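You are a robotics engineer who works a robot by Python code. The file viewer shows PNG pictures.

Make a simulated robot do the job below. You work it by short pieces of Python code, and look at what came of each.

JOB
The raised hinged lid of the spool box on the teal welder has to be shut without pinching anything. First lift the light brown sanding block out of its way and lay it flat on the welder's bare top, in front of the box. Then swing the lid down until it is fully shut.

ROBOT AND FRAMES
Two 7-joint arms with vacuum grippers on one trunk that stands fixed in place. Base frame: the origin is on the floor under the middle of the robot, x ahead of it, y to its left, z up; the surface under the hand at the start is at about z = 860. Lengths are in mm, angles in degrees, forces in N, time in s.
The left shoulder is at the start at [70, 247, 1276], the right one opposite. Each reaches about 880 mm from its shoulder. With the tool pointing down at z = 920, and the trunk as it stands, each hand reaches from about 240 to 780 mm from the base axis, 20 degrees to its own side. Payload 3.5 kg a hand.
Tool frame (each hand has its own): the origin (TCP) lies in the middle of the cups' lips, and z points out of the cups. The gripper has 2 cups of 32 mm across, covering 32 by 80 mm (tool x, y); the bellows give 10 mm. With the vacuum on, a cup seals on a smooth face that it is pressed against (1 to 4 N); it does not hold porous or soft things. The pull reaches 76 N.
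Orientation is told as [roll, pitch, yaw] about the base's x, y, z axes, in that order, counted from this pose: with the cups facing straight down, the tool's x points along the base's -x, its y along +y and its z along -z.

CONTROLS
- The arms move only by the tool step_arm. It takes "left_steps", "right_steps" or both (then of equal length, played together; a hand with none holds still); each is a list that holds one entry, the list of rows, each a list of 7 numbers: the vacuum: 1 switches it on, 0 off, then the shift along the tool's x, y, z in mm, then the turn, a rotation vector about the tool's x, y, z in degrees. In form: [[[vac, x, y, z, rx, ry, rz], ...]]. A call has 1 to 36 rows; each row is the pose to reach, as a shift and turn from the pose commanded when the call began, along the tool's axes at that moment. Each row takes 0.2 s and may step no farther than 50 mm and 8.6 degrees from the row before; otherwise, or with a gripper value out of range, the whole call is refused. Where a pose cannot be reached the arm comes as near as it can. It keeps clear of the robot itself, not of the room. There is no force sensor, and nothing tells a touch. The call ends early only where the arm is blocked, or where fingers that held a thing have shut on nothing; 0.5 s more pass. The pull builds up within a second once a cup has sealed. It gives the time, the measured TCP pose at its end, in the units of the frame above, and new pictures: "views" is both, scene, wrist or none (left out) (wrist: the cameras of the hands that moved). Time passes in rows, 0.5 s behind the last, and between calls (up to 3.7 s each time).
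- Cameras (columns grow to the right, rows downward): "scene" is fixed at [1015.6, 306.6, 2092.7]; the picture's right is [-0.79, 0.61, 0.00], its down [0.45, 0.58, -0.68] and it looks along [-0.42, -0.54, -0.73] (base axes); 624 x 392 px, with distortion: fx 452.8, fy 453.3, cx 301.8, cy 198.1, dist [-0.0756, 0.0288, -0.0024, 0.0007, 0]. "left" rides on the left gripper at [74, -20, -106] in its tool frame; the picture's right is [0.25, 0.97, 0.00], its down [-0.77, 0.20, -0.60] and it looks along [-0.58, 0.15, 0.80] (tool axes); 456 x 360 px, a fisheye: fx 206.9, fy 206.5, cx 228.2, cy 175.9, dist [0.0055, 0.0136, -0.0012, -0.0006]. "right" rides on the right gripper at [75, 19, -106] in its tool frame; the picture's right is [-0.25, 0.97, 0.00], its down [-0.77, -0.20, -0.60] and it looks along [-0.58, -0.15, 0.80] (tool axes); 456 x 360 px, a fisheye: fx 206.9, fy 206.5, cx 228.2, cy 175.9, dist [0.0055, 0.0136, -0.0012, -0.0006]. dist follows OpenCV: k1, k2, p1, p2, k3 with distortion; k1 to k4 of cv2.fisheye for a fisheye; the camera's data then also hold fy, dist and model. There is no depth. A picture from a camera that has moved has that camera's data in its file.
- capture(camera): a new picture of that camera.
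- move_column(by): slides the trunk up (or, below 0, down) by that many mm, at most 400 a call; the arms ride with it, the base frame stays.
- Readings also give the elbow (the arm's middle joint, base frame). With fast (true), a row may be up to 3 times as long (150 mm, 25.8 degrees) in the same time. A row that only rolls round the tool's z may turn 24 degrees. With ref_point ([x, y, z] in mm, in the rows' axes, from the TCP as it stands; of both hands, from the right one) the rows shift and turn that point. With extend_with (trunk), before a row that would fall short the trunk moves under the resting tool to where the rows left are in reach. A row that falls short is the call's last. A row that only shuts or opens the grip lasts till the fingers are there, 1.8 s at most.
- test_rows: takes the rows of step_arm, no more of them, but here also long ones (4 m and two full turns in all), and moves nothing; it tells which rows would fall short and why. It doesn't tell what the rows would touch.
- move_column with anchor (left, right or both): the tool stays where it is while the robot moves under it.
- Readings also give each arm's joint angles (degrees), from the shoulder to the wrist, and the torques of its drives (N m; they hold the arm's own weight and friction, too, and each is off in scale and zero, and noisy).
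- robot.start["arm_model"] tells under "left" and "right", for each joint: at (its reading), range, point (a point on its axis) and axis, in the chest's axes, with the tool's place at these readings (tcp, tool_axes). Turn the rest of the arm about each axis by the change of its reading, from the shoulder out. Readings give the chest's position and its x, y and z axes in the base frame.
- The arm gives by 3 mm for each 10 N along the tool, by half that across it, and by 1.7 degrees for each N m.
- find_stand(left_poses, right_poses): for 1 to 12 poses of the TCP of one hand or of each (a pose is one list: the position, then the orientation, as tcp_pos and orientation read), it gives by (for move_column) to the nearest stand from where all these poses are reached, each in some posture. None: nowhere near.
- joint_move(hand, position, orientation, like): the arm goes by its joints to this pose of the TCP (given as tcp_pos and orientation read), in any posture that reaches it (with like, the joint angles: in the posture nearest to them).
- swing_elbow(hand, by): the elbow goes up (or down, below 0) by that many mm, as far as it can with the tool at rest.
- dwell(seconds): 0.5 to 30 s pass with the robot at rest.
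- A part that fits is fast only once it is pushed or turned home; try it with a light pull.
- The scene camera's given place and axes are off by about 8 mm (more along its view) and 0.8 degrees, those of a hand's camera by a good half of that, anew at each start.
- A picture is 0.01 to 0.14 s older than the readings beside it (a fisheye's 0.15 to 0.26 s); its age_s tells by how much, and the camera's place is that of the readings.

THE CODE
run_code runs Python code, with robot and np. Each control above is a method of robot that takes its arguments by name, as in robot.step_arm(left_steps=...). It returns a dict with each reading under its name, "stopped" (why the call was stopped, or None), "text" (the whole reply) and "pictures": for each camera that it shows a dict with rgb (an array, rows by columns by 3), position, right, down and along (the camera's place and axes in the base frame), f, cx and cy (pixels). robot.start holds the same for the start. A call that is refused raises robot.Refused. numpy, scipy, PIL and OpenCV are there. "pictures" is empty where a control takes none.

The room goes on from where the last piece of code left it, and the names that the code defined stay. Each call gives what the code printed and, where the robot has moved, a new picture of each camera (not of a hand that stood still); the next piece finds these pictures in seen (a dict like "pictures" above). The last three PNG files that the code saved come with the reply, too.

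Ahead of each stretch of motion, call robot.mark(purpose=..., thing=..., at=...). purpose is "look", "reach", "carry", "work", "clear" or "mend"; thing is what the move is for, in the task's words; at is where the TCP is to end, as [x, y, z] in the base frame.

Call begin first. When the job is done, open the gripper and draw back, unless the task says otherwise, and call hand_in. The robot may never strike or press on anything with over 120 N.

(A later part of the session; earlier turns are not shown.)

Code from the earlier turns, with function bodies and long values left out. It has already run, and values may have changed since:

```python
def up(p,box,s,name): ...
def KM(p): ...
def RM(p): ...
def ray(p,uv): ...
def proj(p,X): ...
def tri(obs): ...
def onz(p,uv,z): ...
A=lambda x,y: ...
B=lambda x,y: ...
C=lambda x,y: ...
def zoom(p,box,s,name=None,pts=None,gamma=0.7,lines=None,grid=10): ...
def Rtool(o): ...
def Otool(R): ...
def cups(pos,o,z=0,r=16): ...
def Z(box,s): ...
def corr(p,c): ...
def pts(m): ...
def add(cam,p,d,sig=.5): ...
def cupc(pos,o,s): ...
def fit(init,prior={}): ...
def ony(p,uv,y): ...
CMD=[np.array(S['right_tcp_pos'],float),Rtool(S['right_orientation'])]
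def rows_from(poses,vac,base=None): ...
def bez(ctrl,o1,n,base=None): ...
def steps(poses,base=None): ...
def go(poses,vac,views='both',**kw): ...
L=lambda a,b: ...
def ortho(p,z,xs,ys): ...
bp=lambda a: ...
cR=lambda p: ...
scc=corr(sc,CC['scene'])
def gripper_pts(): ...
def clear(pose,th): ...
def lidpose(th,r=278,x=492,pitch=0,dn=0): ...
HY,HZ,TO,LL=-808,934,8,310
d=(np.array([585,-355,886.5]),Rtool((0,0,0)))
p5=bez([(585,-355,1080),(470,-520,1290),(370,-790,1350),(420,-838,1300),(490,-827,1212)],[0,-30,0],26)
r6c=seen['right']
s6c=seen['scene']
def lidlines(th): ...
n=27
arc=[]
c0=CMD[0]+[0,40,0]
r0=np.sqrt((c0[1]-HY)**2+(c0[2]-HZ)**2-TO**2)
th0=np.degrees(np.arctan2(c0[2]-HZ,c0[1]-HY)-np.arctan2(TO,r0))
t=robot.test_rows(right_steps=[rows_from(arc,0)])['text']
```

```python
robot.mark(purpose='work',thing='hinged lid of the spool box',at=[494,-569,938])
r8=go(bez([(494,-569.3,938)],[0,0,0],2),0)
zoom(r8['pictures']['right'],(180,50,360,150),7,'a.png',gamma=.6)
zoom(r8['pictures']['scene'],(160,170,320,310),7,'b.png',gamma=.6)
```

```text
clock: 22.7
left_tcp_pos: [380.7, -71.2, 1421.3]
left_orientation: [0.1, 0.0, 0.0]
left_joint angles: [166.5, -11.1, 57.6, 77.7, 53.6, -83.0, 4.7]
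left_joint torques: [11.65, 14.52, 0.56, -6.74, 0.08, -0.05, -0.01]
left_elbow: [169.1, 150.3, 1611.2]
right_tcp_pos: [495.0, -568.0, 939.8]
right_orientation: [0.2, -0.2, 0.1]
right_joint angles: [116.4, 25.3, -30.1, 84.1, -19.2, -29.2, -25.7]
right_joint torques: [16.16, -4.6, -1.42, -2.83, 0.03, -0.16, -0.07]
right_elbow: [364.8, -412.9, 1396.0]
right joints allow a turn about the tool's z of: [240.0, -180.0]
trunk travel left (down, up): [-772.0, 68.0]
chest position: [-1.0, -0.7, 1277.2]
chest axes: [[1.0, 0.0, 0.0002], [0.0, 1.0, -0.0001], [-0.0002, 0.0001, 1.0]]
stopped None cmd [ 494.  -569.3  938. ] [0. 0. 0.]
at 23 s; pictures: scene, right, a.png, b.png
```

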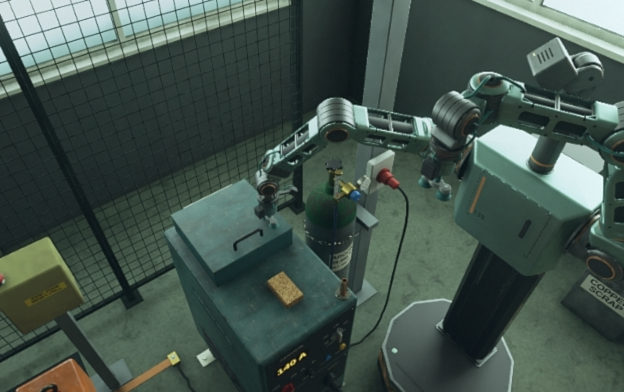

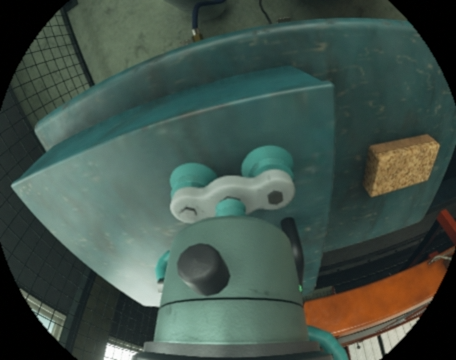

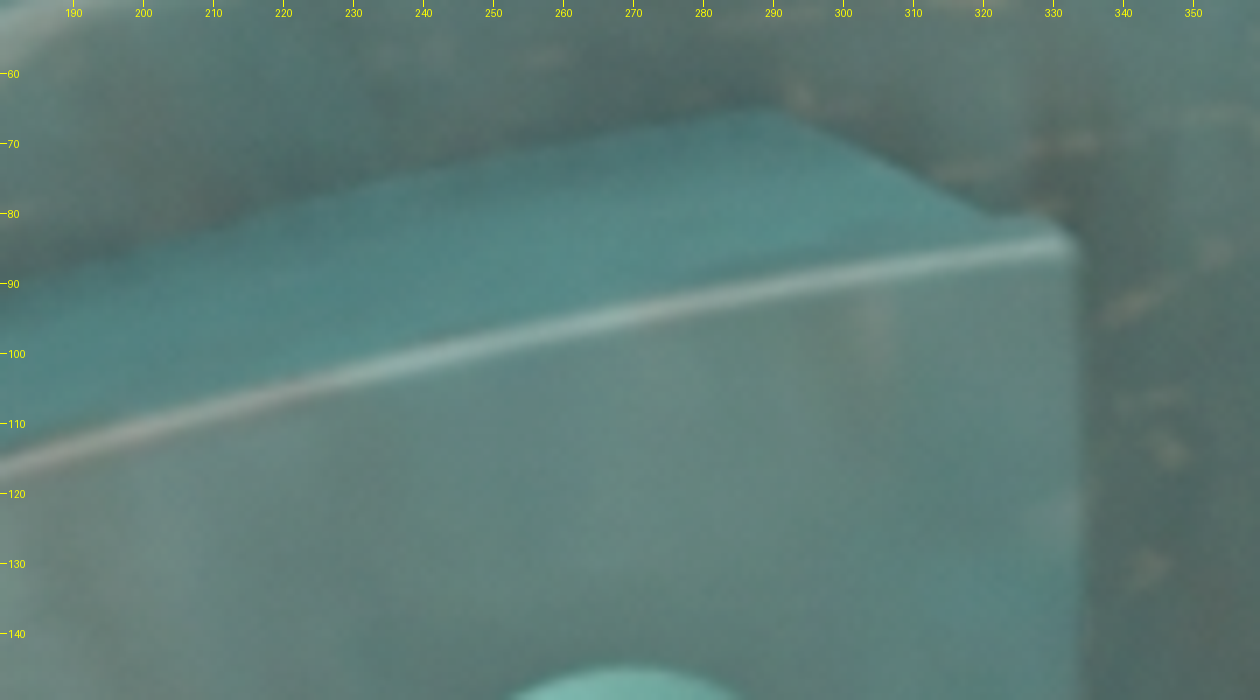

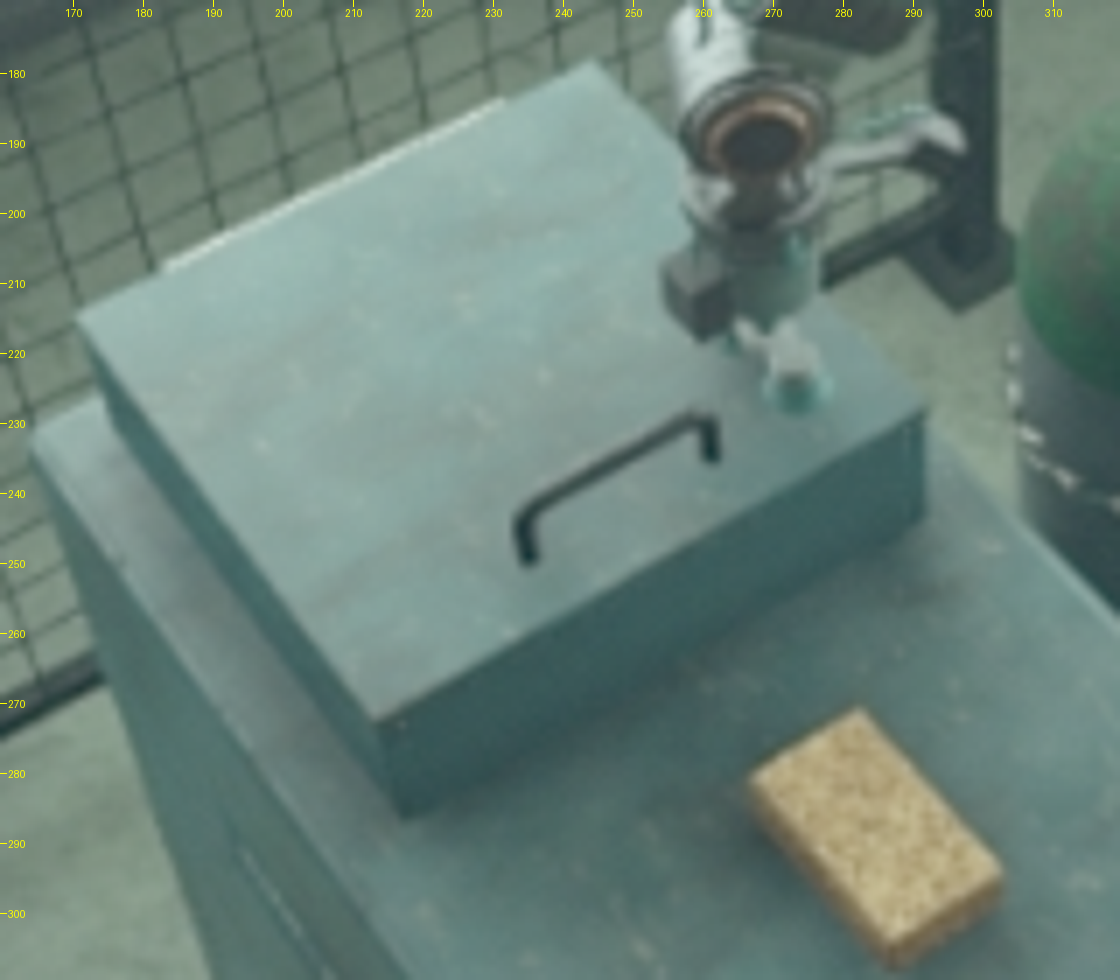

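```python
robot.mark(purpose='clear',thing='hinged lid of the spool box',at=[470,-520,1110])
r9=go(bez([(494,-569,1040),(470,-520,1110)],[0,0,0],8),0)
s9=r9['pictures']['scene'];h_=Z((160,170),7)
for nm,uv in dict(back_near=h_(593,59),back_far=h_(76,317),front_far=h_(376,726),front_near=h_(928,404)).items(): print(nm,onz(scc,h_(0,0) and uv,943))
zoom(s9,(160,170,360,392),5,'a.png',gamma=.6,grid=20,lines=[proj(scc,l) for l in lidlines(0)[4:]])
zoom(r9['pictures']['right'],(60,40,400,280),4,'b.png',gamma=.7,grid=20,lines=[proj(cR(r9['pictures']['right']),l) for l in lidlines(0)[4:]])
```

```text
clock: 24.8
left_tcp_pos: [381.2, -71.7, 1421.2]
left_orientation: [0.2, 0.0, 0.0]
left_joint angles: [166.5, -11.1, 57.5, 77.6, 53.5, -83.2, 4.6]
left_joint torques: [11.32, 15.13, 0.57, -6.37, 0.1, -0.03, -0.06]
left_elbow: [169.1, 150.3, 1611.2]
right_tcp_pos: [470.0, -520.5, 1109.1]
right_orientation: [0.2, -0.3, 0.1]
right_joint angles: [140.6, 12.4, -39.8, 101.3, -21.1, -38.5, -25.2]
right_joint torques: [16.03, -6.93, -1.92, -4.68, -0.05, 0.0, -0.11]
right_elbow: [304.9, -341.9, 1529.0]
right joints allow a turn about the tool's z of: [230.0, -170.0]
trunk travel left (down, up): [-772.0, 68.0]
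chest position: [-0.6, -1.1, 1276.9]
chest axes: [[1.0, 0.0, -0.0002], [0.0, 1.0, 0.0003], [0.0002, -0.0003, 1.0]]
stopped None cmd [ 470. -520. 1110.] [0. 0. 0.]
back_near [ 447.1 -801.3  943. ]
back_far [ 749.4 -799.6  943. ]
front_far [ 751.4 -498.3  943. ]
front_near [ 448.1 -501.   943. ]
at 25 s; pictures: scene, right, a.png, b.png
```

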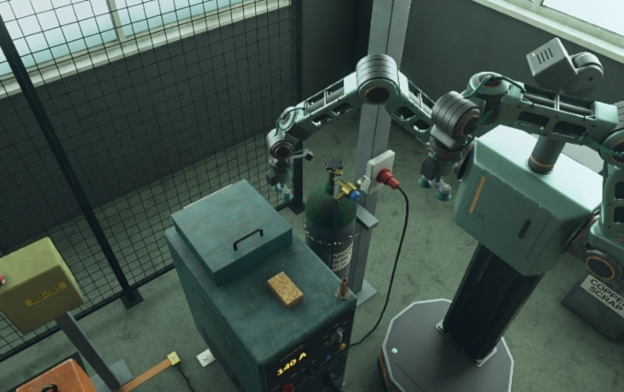

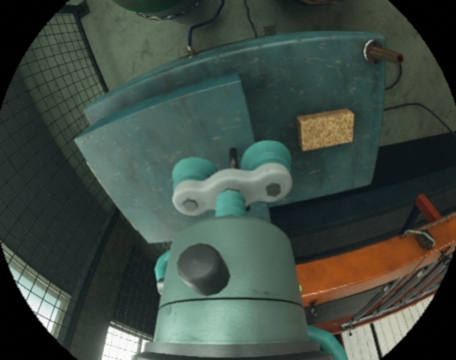

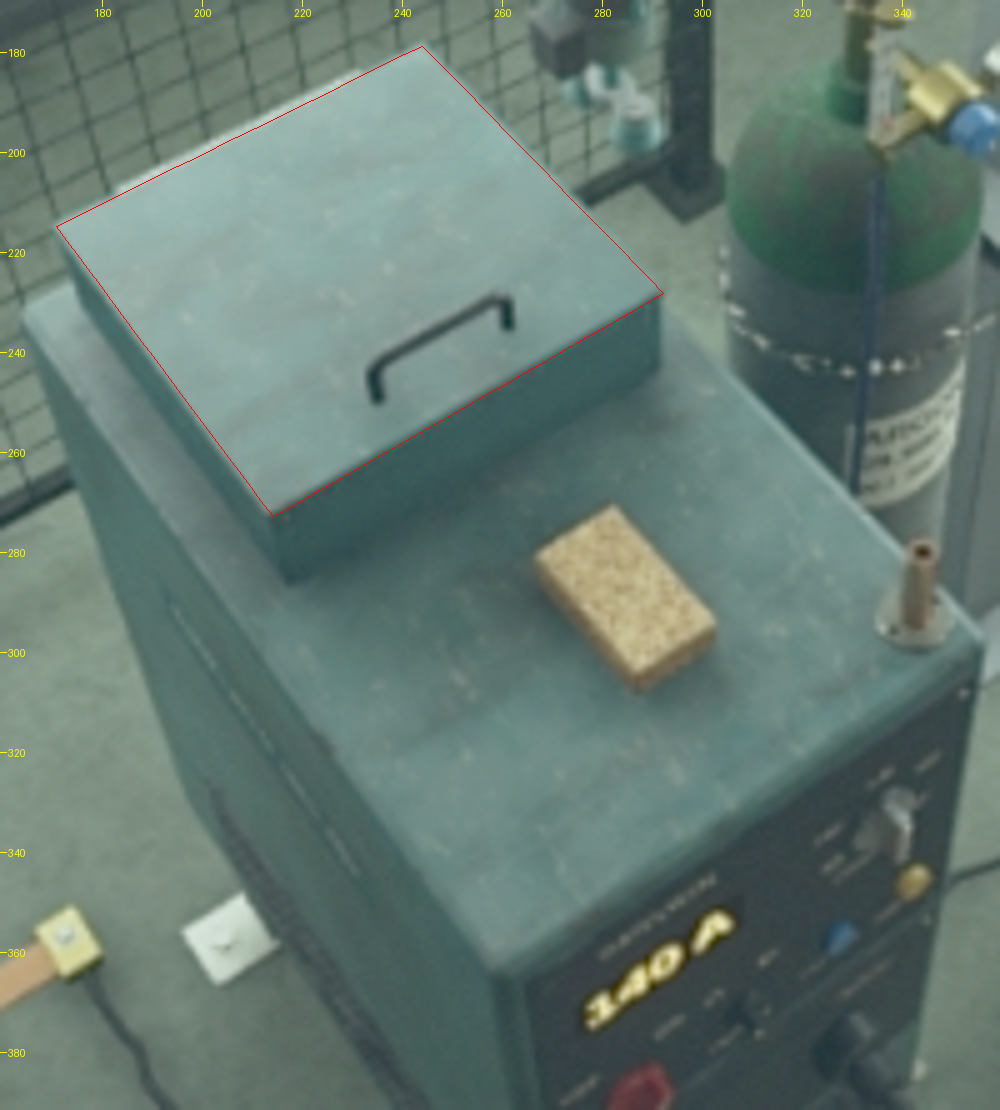

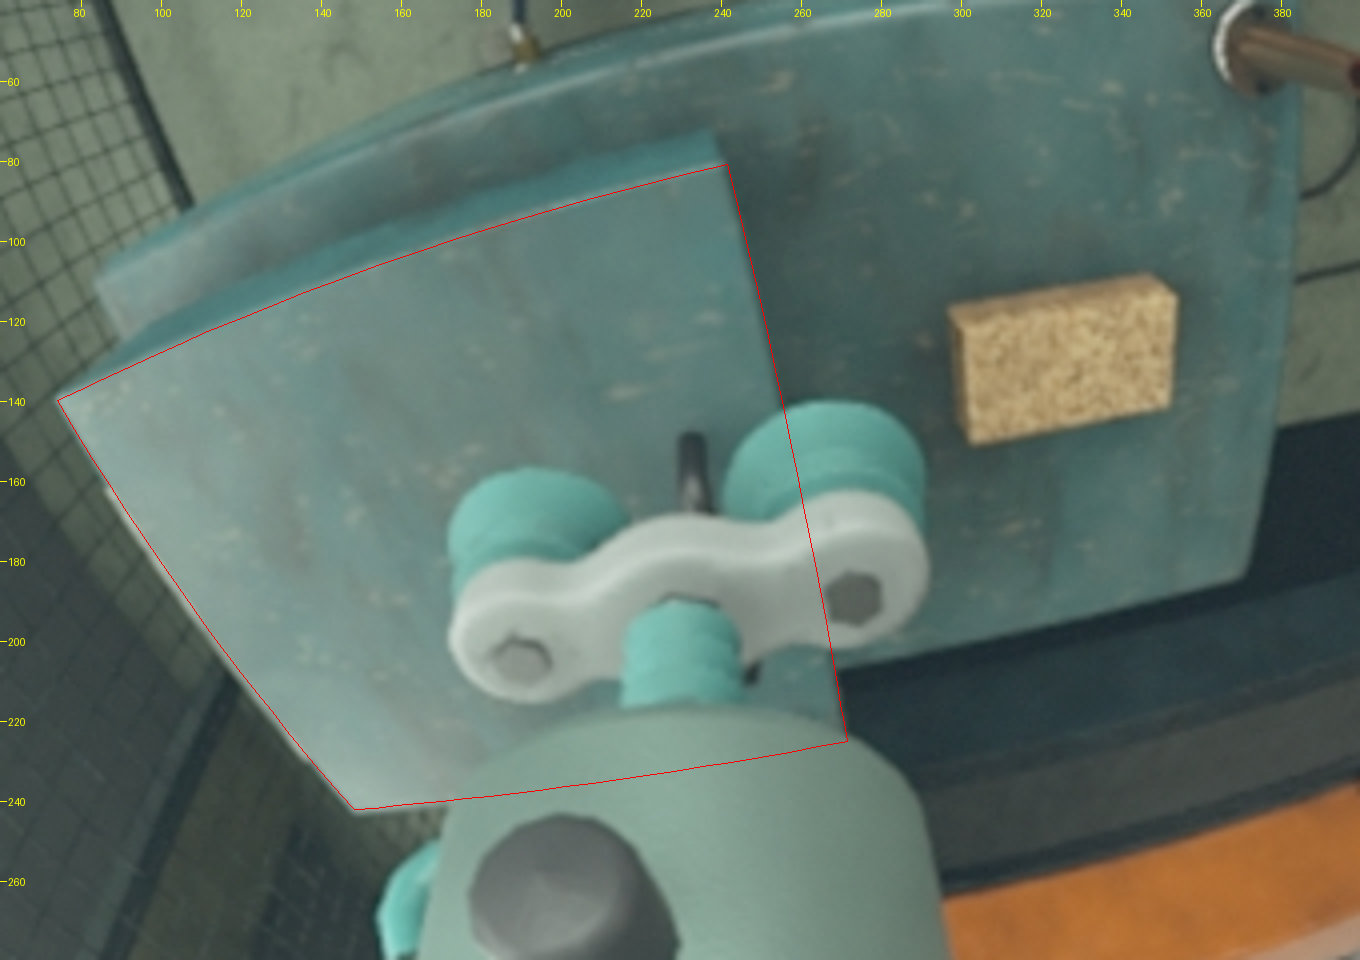

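Request:
hand_in()

```text
Handed in.
```

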